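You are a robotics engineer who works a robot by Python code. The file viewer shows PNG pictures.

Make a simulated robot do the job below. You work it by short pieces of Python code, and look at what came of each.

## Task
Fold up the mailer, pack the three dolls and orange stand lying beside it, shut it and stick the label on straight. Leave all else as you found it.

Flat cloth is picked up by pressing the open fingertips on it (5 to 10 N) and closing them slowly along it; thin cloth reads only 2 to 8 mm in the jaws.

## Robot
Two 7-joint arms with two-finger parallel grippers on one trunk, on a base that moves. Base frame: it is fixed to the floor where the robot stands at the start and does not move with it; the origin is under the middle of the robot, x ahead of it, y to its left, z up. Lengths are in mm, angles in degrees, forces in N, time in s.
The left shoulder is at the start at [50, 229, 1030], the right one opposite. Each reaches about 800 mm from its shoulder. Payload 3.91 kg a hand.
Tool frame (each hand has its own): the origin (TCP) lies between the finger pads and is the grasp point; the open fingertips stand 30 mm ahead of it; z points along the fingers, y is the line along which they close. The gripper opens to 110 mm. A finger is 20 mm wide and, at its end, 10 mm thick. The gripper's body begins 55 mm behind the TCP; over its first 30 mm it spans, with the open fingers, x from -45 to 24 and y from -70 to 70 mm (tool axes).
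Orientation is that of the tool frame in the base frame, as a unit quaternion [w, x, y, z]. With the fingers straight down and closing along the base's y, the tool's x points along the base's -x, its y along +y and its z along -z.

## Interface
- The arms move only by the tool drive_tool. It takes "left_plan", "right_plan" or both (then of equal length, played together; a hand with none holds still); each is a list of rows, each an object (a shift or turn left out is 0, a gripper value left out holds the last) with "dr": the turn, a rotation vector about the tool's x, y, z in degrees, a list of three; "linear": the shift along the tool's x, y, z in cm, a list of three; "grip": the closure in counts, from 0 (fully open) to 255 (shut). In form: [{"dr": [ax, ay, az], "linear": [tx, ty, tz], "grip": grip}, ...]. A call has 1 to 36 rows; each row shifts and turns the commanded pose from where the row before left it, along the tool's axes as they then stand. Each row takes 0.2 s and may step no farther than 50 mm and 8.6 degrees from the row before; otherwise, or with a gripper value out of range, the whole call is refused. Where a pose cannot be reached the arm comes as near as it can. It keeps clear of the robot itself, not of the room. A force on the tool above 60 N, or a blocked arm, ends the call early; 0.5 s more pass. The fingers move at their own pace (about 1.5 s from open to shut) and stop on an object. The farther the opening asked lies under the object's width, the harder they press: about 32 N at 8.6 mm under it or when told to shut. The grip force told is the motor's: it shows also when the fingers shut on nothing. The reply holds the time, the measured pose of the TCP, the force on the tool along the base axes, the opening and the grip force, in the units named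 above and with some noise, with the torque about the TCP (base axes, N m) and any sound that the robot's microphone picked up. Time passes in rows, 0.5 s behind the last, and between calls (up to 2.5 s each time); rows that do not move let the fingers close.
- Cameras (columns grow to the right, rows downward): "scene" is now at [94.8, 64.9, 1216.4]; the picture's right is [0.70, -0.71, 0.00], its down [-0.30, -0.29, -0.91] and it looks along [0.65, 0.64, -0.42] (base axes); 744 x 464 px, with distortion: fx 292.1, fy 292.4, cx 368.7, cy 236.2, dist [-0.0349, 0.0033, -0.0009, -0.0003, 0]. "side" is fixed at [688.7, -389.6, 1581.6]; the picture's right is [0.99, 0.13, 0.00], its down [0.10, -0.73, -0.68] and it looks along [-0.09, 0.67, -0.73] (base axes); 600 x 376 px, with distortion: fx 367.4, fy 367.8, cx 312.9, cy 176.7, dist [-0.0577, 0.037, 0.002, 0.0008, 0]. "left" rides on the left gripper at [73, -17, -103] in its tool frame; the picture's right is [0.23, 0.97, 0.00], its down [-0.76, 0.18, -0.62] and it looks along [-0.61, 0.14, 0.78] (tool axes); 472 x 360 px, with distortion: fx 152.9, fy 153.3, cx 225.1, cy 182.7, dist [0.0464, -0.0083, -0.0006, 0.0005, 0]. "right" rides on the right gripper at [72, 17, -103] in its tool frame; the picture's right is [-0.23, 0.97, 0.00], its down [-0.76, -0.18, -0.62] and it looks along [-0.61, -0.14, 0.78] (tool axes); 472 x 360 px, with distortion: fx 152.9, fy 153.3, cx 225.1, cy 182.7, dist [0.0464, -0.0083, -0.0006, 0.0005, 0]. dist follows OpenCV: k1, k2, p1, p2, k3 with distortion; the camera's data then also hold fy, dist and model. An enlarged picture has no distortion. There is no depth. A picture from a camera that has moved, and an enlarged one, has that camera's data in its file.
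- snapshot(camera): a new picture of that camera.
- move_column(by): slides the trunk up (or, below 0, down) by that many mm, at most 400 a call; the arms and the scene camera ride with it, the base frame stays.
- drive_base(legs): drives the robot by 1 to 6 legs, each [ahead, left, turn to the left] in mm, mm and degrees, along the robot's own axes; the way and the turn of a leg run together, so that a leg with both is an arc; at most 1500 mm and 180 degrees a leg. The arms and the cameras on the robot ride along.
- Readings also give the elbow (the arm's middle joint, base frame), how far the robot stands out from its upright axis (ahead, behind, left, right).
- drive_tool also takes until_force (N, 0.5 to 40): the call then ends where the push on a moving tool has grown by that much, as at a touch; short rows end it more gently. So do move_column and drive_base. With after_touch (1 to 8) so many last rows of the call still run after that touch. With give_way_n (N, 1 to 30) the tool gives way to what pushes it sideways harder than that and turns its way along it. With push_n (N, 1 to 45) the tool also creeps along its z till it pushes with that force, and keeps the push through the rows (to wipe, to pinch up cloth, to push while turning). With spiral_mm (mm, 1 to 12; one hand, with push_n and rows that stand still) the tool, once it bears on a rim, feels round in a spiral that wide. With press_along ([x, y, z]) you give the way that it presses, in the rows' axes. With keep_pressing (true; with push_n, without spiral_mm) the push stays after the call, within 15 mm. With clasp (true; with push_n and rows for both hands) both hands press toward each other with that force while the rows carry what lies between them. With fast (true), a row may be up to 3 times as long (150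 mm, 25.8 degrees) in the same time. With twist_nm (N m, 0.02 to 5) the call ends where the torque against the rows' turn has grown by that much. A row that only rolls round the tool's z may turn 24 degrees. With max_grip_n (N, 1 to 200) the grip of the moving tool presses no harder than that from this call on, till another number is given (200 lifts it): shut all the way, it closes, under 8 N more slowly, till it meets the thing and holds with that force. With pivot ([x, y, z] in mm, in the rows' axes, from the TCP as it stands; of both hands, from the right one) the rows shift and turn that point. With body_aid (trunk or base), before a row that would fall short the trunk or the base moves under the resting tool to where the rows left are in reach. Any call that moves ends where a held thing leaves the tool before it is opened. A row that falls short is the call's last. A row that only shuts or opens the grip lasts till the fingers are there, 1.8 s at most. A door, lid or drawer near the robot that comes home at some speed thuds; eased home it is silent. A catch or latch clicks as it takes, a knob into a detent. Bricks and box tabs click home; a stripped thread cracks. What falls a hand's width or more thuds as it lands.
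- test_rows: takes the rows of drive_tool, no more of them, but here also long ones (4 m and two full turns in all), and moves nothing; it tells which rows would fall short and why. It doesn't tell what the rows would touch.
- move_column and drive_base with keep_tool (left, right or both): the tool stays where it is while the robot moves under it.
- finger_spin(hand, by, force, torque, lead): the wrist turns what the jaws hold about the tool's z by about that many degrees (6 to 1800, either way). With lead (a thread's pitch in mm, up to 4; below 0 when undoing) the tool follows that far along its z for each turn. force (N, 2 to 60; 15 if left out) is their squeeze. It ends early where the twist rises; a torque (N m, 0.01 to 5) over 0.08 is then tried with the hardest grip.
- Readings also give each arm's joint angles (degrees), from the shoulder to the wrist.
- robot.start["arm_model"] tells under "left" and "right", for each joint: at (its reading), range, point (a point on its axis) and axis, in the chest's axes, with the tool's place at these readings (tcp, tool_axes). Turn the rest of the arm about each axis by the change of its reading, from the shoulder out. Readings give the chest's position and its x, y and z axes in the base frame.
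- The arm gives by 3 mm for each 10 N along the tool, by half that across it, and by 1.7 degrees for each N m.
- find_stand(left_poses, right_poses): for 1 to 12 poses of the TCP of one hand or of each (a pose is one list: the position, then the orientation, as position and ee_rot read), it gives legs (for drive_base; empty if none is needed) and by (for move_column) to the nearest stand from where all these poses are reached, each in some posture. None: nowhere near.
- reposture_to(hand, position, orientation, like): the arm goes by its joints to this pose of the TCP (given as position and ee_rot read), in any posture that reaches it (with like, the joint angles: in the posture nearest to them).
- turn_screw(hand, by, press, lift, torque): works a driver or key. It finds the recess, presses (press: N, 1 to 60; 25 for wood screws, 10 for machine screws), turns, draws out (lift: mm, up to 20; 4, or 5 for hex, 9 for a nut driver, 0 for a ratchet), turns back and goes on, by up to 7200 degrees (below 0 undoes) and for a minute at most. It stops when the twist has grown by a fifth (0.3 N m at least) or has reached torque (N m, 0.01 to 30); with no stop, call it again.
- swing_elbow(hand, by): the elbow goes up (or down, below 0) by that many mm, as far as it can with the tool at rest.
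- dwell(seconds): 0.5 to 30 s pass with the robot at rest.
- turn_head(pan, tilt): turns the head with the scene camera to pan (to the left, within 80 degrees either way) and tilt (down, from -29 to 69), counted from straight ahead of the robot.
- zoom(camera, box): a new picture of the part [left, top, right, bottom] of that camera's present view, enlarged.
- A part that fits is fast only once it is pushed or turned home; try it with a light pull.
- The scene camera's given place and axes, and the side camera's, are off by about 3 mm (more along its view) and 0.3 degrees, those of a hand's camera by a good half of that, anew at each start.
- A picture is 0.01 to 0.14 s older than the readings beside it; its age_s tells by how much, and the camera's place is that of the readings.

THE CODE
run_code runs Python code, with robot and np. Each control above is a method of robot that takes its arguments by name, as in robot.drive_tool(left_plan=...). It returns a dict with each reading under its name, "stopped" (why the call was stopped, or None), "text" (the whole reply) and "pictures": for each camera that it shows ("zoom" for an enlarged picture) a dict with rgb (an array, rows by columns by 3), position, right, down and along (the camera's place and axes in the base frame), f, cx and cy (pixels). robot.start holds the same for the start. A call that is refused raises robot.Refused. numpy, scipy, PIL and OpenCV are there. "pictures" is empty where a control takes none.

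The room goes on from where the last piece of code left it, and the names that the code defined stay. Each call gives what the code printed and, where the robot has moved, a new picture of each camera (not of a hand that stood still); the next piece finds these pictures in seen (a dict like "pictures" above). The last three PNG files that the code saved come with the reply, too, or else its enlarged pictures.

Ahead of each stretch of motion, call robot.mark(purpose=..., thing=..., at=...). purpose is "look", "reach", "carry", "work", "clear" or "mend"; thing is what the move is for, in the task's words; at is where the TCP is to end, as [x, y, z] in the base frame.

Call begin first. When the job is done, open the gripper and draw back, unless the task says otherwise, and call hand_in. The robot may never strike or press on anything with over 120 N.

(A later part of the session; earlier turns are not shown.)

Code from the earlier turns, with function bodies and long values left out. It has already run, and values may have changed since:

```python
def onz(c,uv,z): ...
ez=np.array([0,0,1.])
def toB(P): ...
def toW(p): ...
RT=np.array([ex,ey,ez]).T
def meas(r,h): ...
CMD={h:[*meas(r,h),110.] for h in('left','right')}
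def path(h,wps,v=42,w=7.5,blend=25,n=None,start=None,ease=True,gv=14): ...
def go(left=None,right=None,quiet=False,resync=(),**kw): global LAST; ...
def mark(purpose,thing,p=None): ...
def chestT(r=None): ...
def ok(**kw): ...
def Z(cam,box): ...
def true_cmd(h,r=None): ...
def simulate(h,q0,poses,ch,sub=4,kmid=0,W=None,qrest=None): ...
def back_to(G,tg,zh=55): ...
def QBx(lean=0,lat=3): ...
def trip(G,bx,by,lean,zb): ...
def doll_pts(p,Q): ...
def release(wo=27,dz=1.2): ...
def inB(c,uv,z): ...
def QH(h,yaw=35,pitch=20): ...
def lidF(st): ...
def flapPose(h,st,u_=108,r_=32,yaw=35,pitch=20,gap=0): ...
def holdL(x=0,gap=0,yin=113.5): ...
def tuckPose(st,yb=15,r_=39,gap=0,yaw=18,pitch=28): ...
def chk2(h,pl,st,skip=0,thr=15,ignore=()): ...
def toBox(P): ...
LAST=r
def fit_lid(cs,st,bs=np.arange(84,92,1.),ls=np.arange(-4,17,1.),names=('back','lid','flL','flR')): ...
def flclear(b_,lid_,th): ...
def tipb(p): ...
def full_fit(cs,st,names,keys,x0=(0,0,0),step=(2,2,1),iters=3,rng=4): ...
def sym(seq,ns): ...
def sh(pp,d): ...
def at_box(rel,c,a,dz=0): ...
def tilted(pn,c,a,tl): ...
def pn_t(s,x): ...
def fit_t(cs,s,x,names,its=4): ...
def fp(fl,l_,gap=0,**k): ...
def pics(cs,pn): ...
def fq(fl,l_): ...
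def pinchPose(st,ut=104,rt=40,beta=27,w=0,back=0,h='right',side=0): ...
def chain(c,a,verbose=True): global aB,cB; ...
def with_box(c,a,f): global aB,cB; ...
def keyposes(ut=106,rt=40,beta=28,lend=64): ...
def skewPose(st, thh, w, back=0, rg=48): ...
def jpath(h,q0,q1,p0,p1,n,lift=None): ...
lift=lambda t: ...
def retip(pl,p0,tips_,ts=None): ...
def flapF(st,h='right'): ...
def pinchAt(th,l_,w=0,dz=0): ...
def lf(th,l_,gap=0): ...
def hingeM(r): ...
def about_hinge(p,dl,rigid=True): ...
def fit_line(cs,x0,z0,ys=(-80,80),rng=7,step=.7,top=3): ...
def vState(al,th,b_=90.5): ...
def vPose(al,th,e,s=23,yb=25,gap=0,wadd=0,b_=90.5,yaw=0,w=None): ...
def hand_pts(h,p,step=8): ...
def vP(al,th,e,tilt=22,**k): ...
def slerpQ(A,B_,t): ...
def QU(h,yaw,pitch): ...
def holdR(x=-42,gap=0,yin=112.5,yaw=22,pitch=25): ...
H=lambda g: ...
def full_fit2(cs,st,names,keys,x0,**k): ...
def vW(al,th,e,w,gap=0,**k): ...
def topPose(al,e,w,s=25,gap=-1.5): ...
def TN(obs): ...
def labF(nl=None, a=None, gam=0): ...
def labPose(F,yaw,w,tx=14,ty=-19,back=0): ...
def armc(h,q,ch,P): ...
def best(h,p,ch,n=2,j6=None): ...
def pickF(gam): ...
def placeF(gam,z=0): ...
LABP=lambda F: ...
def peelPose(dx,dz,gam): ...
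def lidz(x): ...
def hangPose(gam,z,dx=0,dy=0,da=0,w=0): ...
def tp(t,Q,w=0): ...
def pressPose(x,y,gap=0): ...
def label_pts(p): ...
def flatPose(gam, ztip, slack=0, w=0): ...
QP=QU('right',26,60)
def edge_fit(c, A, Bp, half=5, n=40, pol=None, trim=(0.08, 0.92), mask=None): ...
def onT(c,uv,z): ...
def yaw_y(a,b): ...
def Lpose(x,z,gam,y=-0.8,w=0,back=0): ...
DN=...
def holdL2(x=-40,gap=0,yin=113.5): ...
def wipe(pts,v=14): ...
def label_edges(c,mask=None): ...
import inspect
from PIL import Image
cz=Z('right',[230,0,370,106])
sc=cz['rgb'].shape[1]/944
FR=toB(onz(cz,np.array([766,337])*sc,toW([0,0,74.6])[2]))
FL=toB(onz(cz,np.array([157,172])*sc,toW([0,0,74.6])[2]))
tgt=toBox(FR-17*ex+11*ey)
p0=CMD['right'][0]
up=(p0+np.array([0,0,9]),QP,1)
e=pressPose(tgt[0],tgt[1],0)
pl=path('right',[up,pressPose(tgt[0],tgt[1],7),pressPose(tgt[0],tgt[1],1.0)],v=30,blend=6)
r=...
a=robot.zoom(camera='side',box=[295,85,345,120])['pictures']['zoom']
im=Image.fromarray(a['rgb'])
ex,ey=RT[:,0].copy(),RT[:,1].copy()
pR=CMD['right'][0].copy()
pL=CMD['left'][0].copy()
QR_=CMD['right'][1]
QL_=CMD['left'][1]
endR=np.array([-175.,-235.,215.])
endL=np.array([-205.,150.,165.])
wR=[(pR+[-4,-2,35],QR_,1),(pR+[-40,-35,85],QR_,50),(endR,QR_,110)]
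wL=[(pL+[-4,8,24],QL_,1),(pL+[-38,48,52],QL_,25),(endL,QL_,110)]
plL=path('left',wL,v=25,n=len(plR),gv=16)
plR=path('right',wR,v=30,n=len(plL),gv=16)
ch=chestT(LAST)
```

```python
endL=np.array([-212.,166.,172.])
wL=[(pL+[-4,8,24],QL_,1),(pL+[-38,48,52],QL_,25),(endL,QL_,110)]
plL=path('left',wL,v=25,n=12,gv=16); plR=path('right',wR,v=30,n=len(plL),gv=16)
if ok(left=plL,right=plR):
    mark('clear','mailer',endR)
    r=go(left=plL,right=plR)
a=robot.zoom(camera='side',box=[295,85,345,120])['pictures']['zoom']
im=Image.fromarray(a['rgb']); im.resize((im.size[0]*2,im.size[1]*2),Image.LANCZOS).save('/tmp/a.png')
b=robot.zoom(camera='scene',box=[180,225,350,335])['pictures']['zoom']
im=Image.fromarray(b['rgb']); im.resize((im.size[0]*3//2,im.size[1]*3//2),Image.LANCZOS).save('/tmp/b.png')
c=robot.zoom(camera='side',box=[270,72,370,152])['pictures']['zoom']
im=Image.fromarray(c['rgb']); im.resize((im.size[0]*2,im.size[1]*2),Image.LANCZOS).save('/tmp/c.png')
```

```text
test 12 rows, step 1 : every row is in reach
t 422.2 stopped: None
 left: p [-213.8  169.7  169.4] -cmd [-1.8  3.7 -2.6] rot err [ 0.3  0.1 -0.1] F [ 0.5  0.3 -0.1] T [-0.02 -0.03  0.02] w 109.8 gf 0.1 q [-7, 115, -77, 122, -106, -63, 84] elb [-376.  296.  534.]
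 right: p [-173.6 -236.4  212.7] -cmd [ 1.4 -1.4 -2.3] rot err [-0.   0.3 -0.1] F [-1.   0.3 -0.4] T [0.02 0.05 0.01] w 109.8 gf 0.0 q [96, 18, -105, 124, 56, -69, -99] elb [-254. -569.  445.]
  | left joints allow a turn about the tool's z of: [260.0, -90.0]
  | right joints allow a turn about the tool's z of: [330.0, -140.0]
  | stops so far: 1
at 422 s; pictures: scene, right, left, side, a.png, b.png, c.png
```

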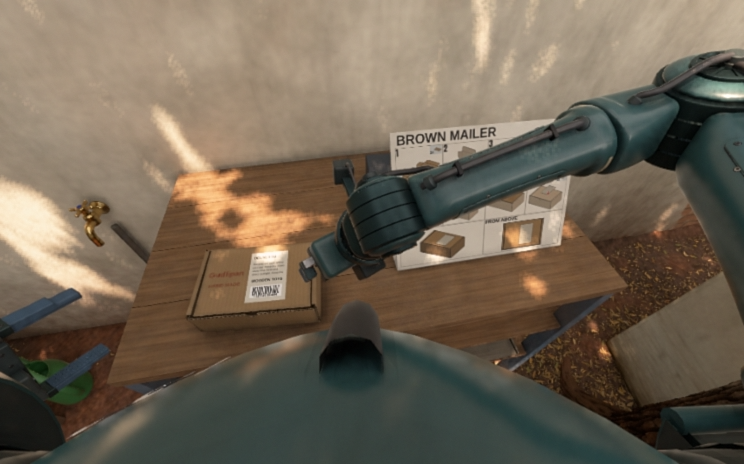

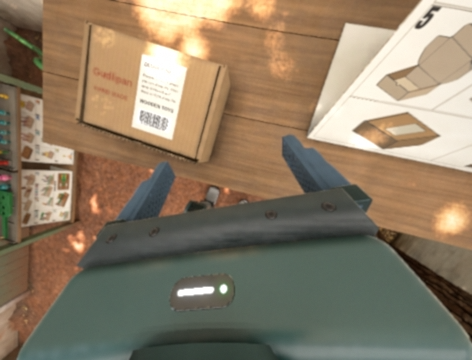

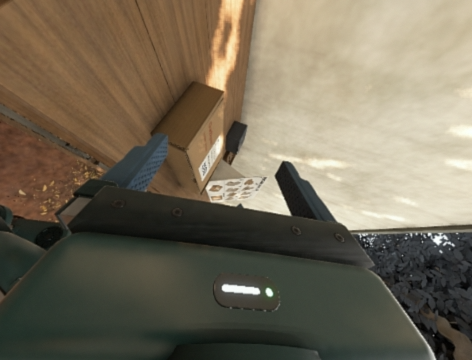

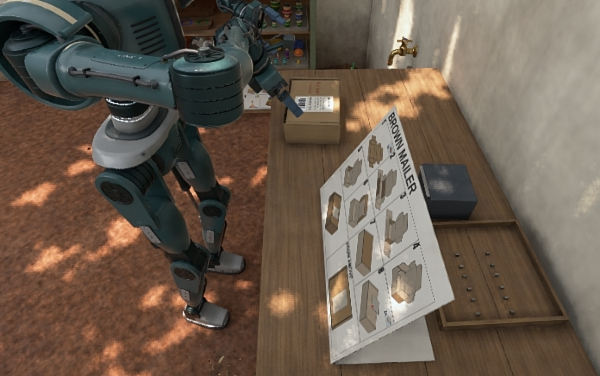

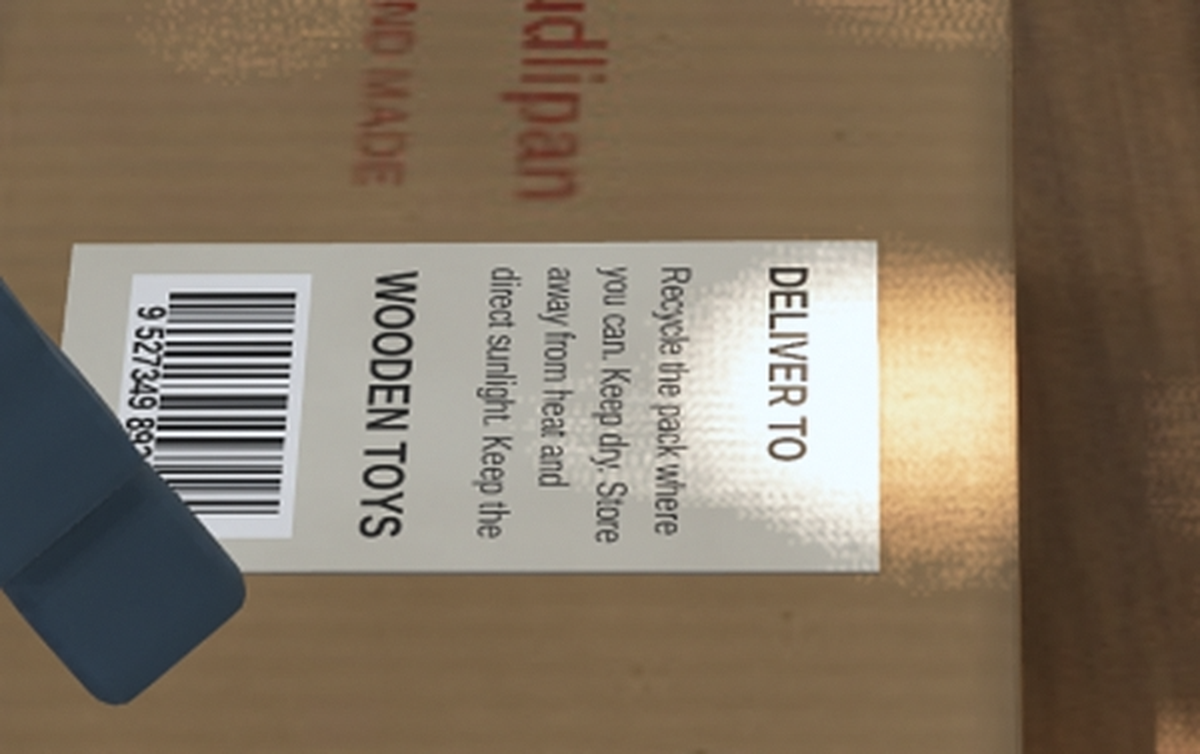

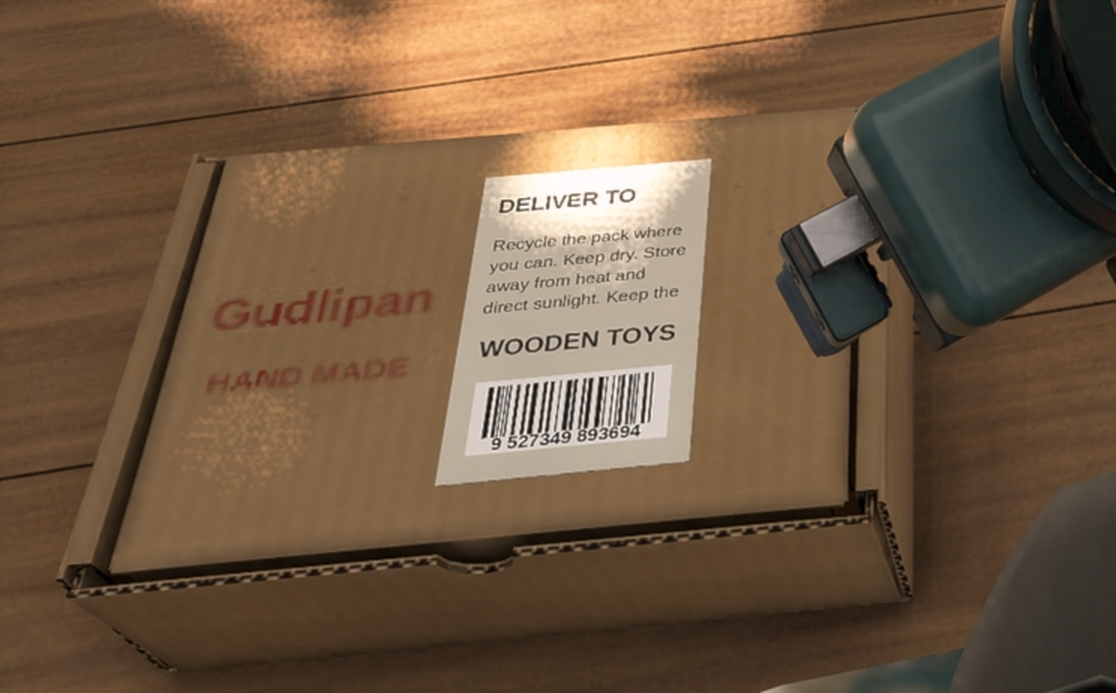

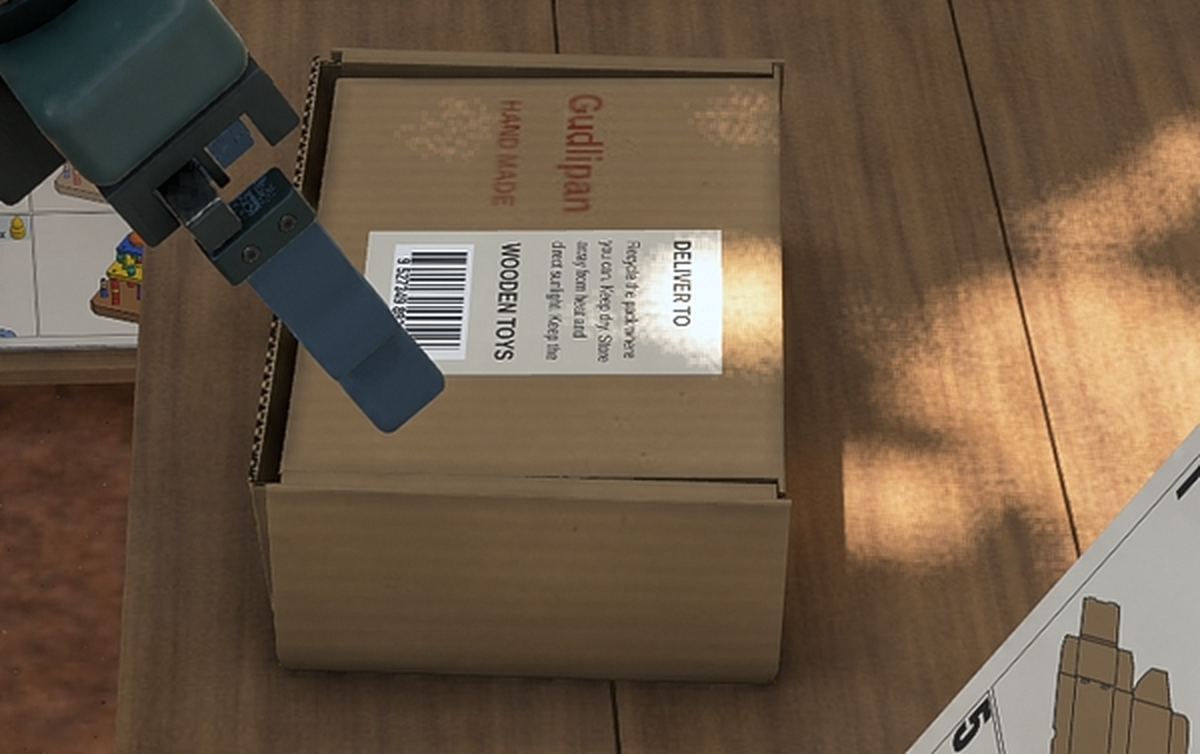

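```python
zc=Z('scene',[180,225,350,335]); s_=zc['rgb'].shape[1]/1116
def lp(u,v,z): return onT(zc,np.array([u,v])*s_,z)
cs=[lp(486,177,74.2),lp(711,158,74.2),lp(690,461,69.5),lp(435,486,69.5)]
print(np.round(cs,1))
an=lambda p,q: np.degrees(np.arctan2(*(q-p)[[1,0]]))
print('label near edge',an(cs[2],cs[3])-90,'far edge',an(cs[1],cs[0])-90,'left',an(cs[3],cs[0]),'right',an(cs[2],cs[1]))
print('lid front edge',an(lp(847,503,69),lp(110,572,69))-90,'lid left edge',an(lp(110,572,69),lp(225,161,75)))
b=robot.zoom(camera='right',box=[65,10,245,175])['pictures']['zoom']
im=Image.fromarray(b['rgb']); im.resize((im.size[0]*2,im.size[1]*2),Image.LANCZOS).save('/tmp/b.png')
c=robot.zoom(camera='left',box=[135,70,255,205])['pictures']['zoom']
im=Image.fromarray(c['rgb']); im.resize((im.size[0]*2,im.size[1]*2),Image.LANCZOS).save('/tmp/c.png')
now=robot.snapshot(camera='side')['pictures']['side']['rgb']; st=robot.start['pictures']['side']['rgb']
im=Image.fromarray(np.hstack([st,now])); im.resize((1800,564),Image.LANCZOS).save('/tmp/a.png')
```

```text
[[ -33.3  -49.7   74.2]
 [ -39.4 -124.8   74.2]
 [-151.7 -115.9   69.5]
 [-145.7  -40.3   69.5]]
label near edge -4.519246722180995 far edge -4.648778834580924 left -4.765878470312682 right -4.529076625961844
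lid front edge -4.9417841742331206 lid left edge -5.079424465026453
at 422 s; pictures: b.png, c.png, a.png
```

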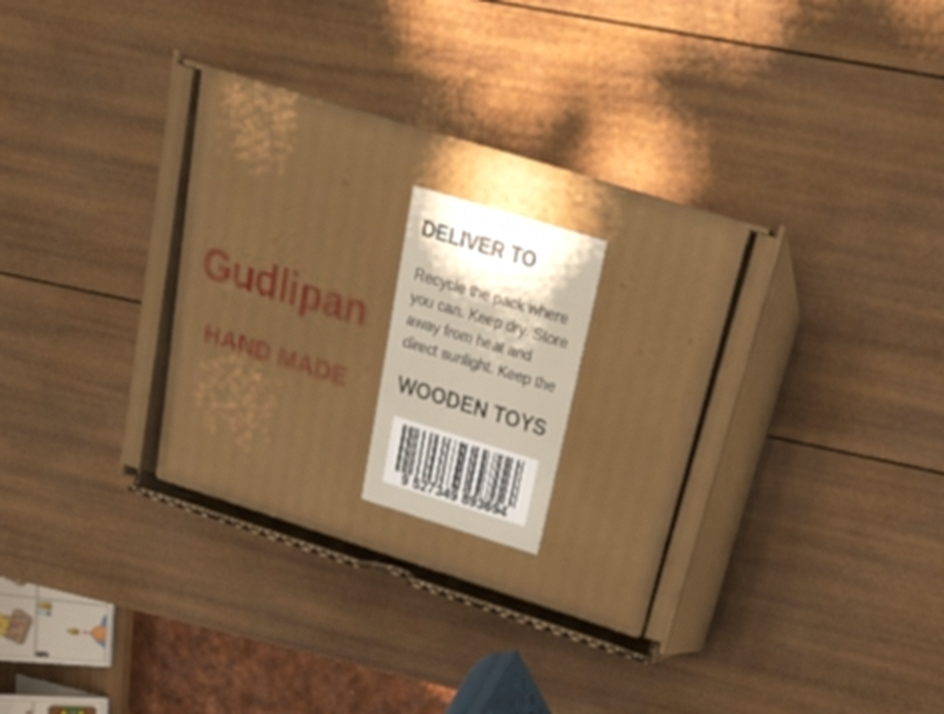

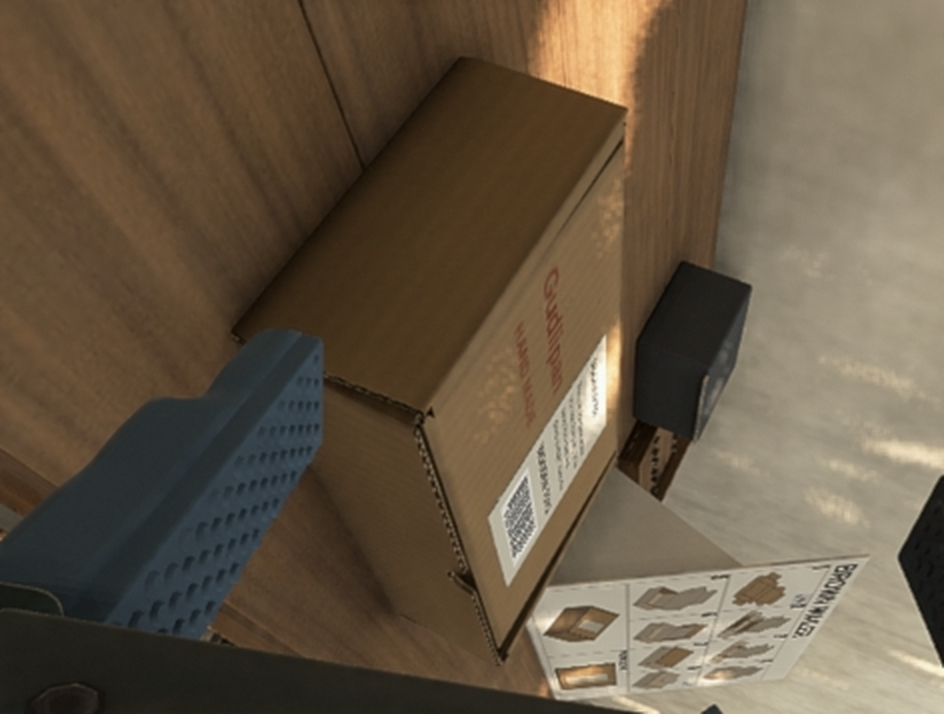

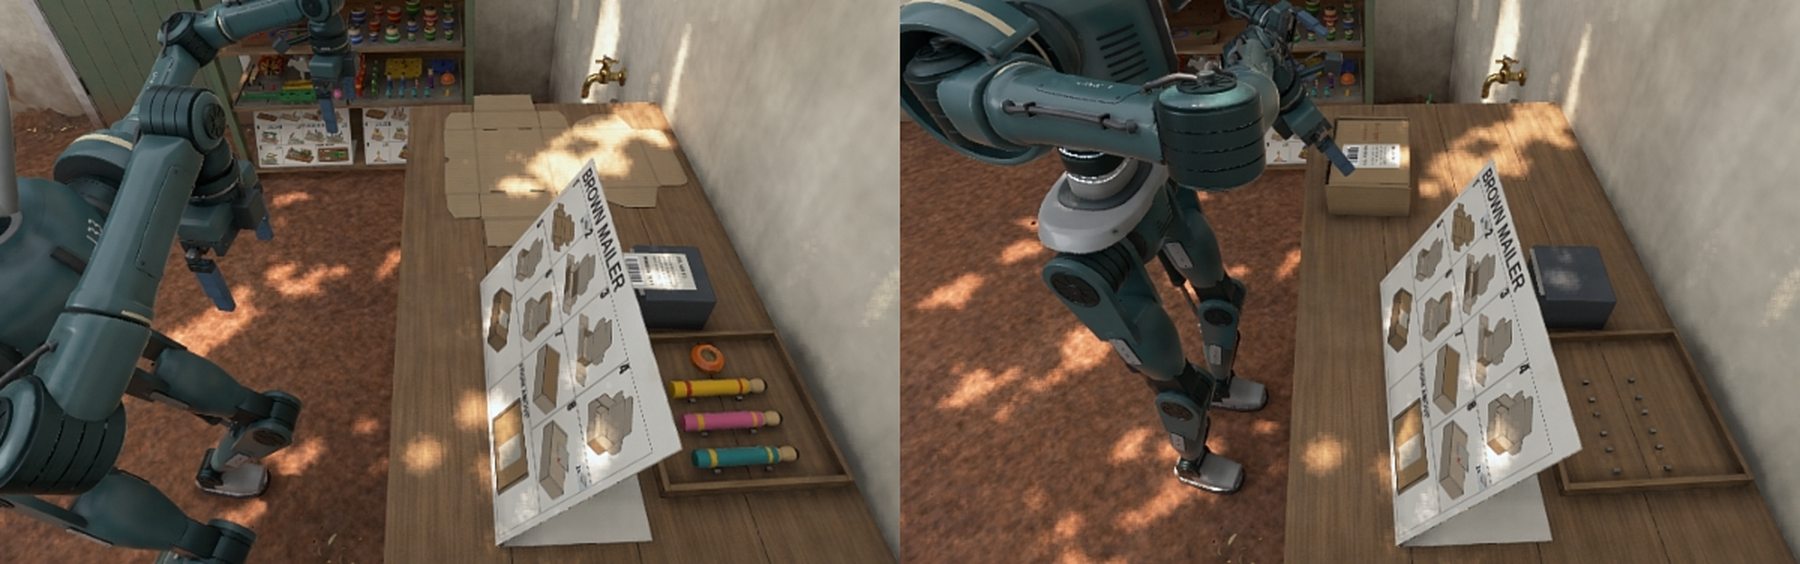

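Request:
hand_in()

```text
Handed in.
```

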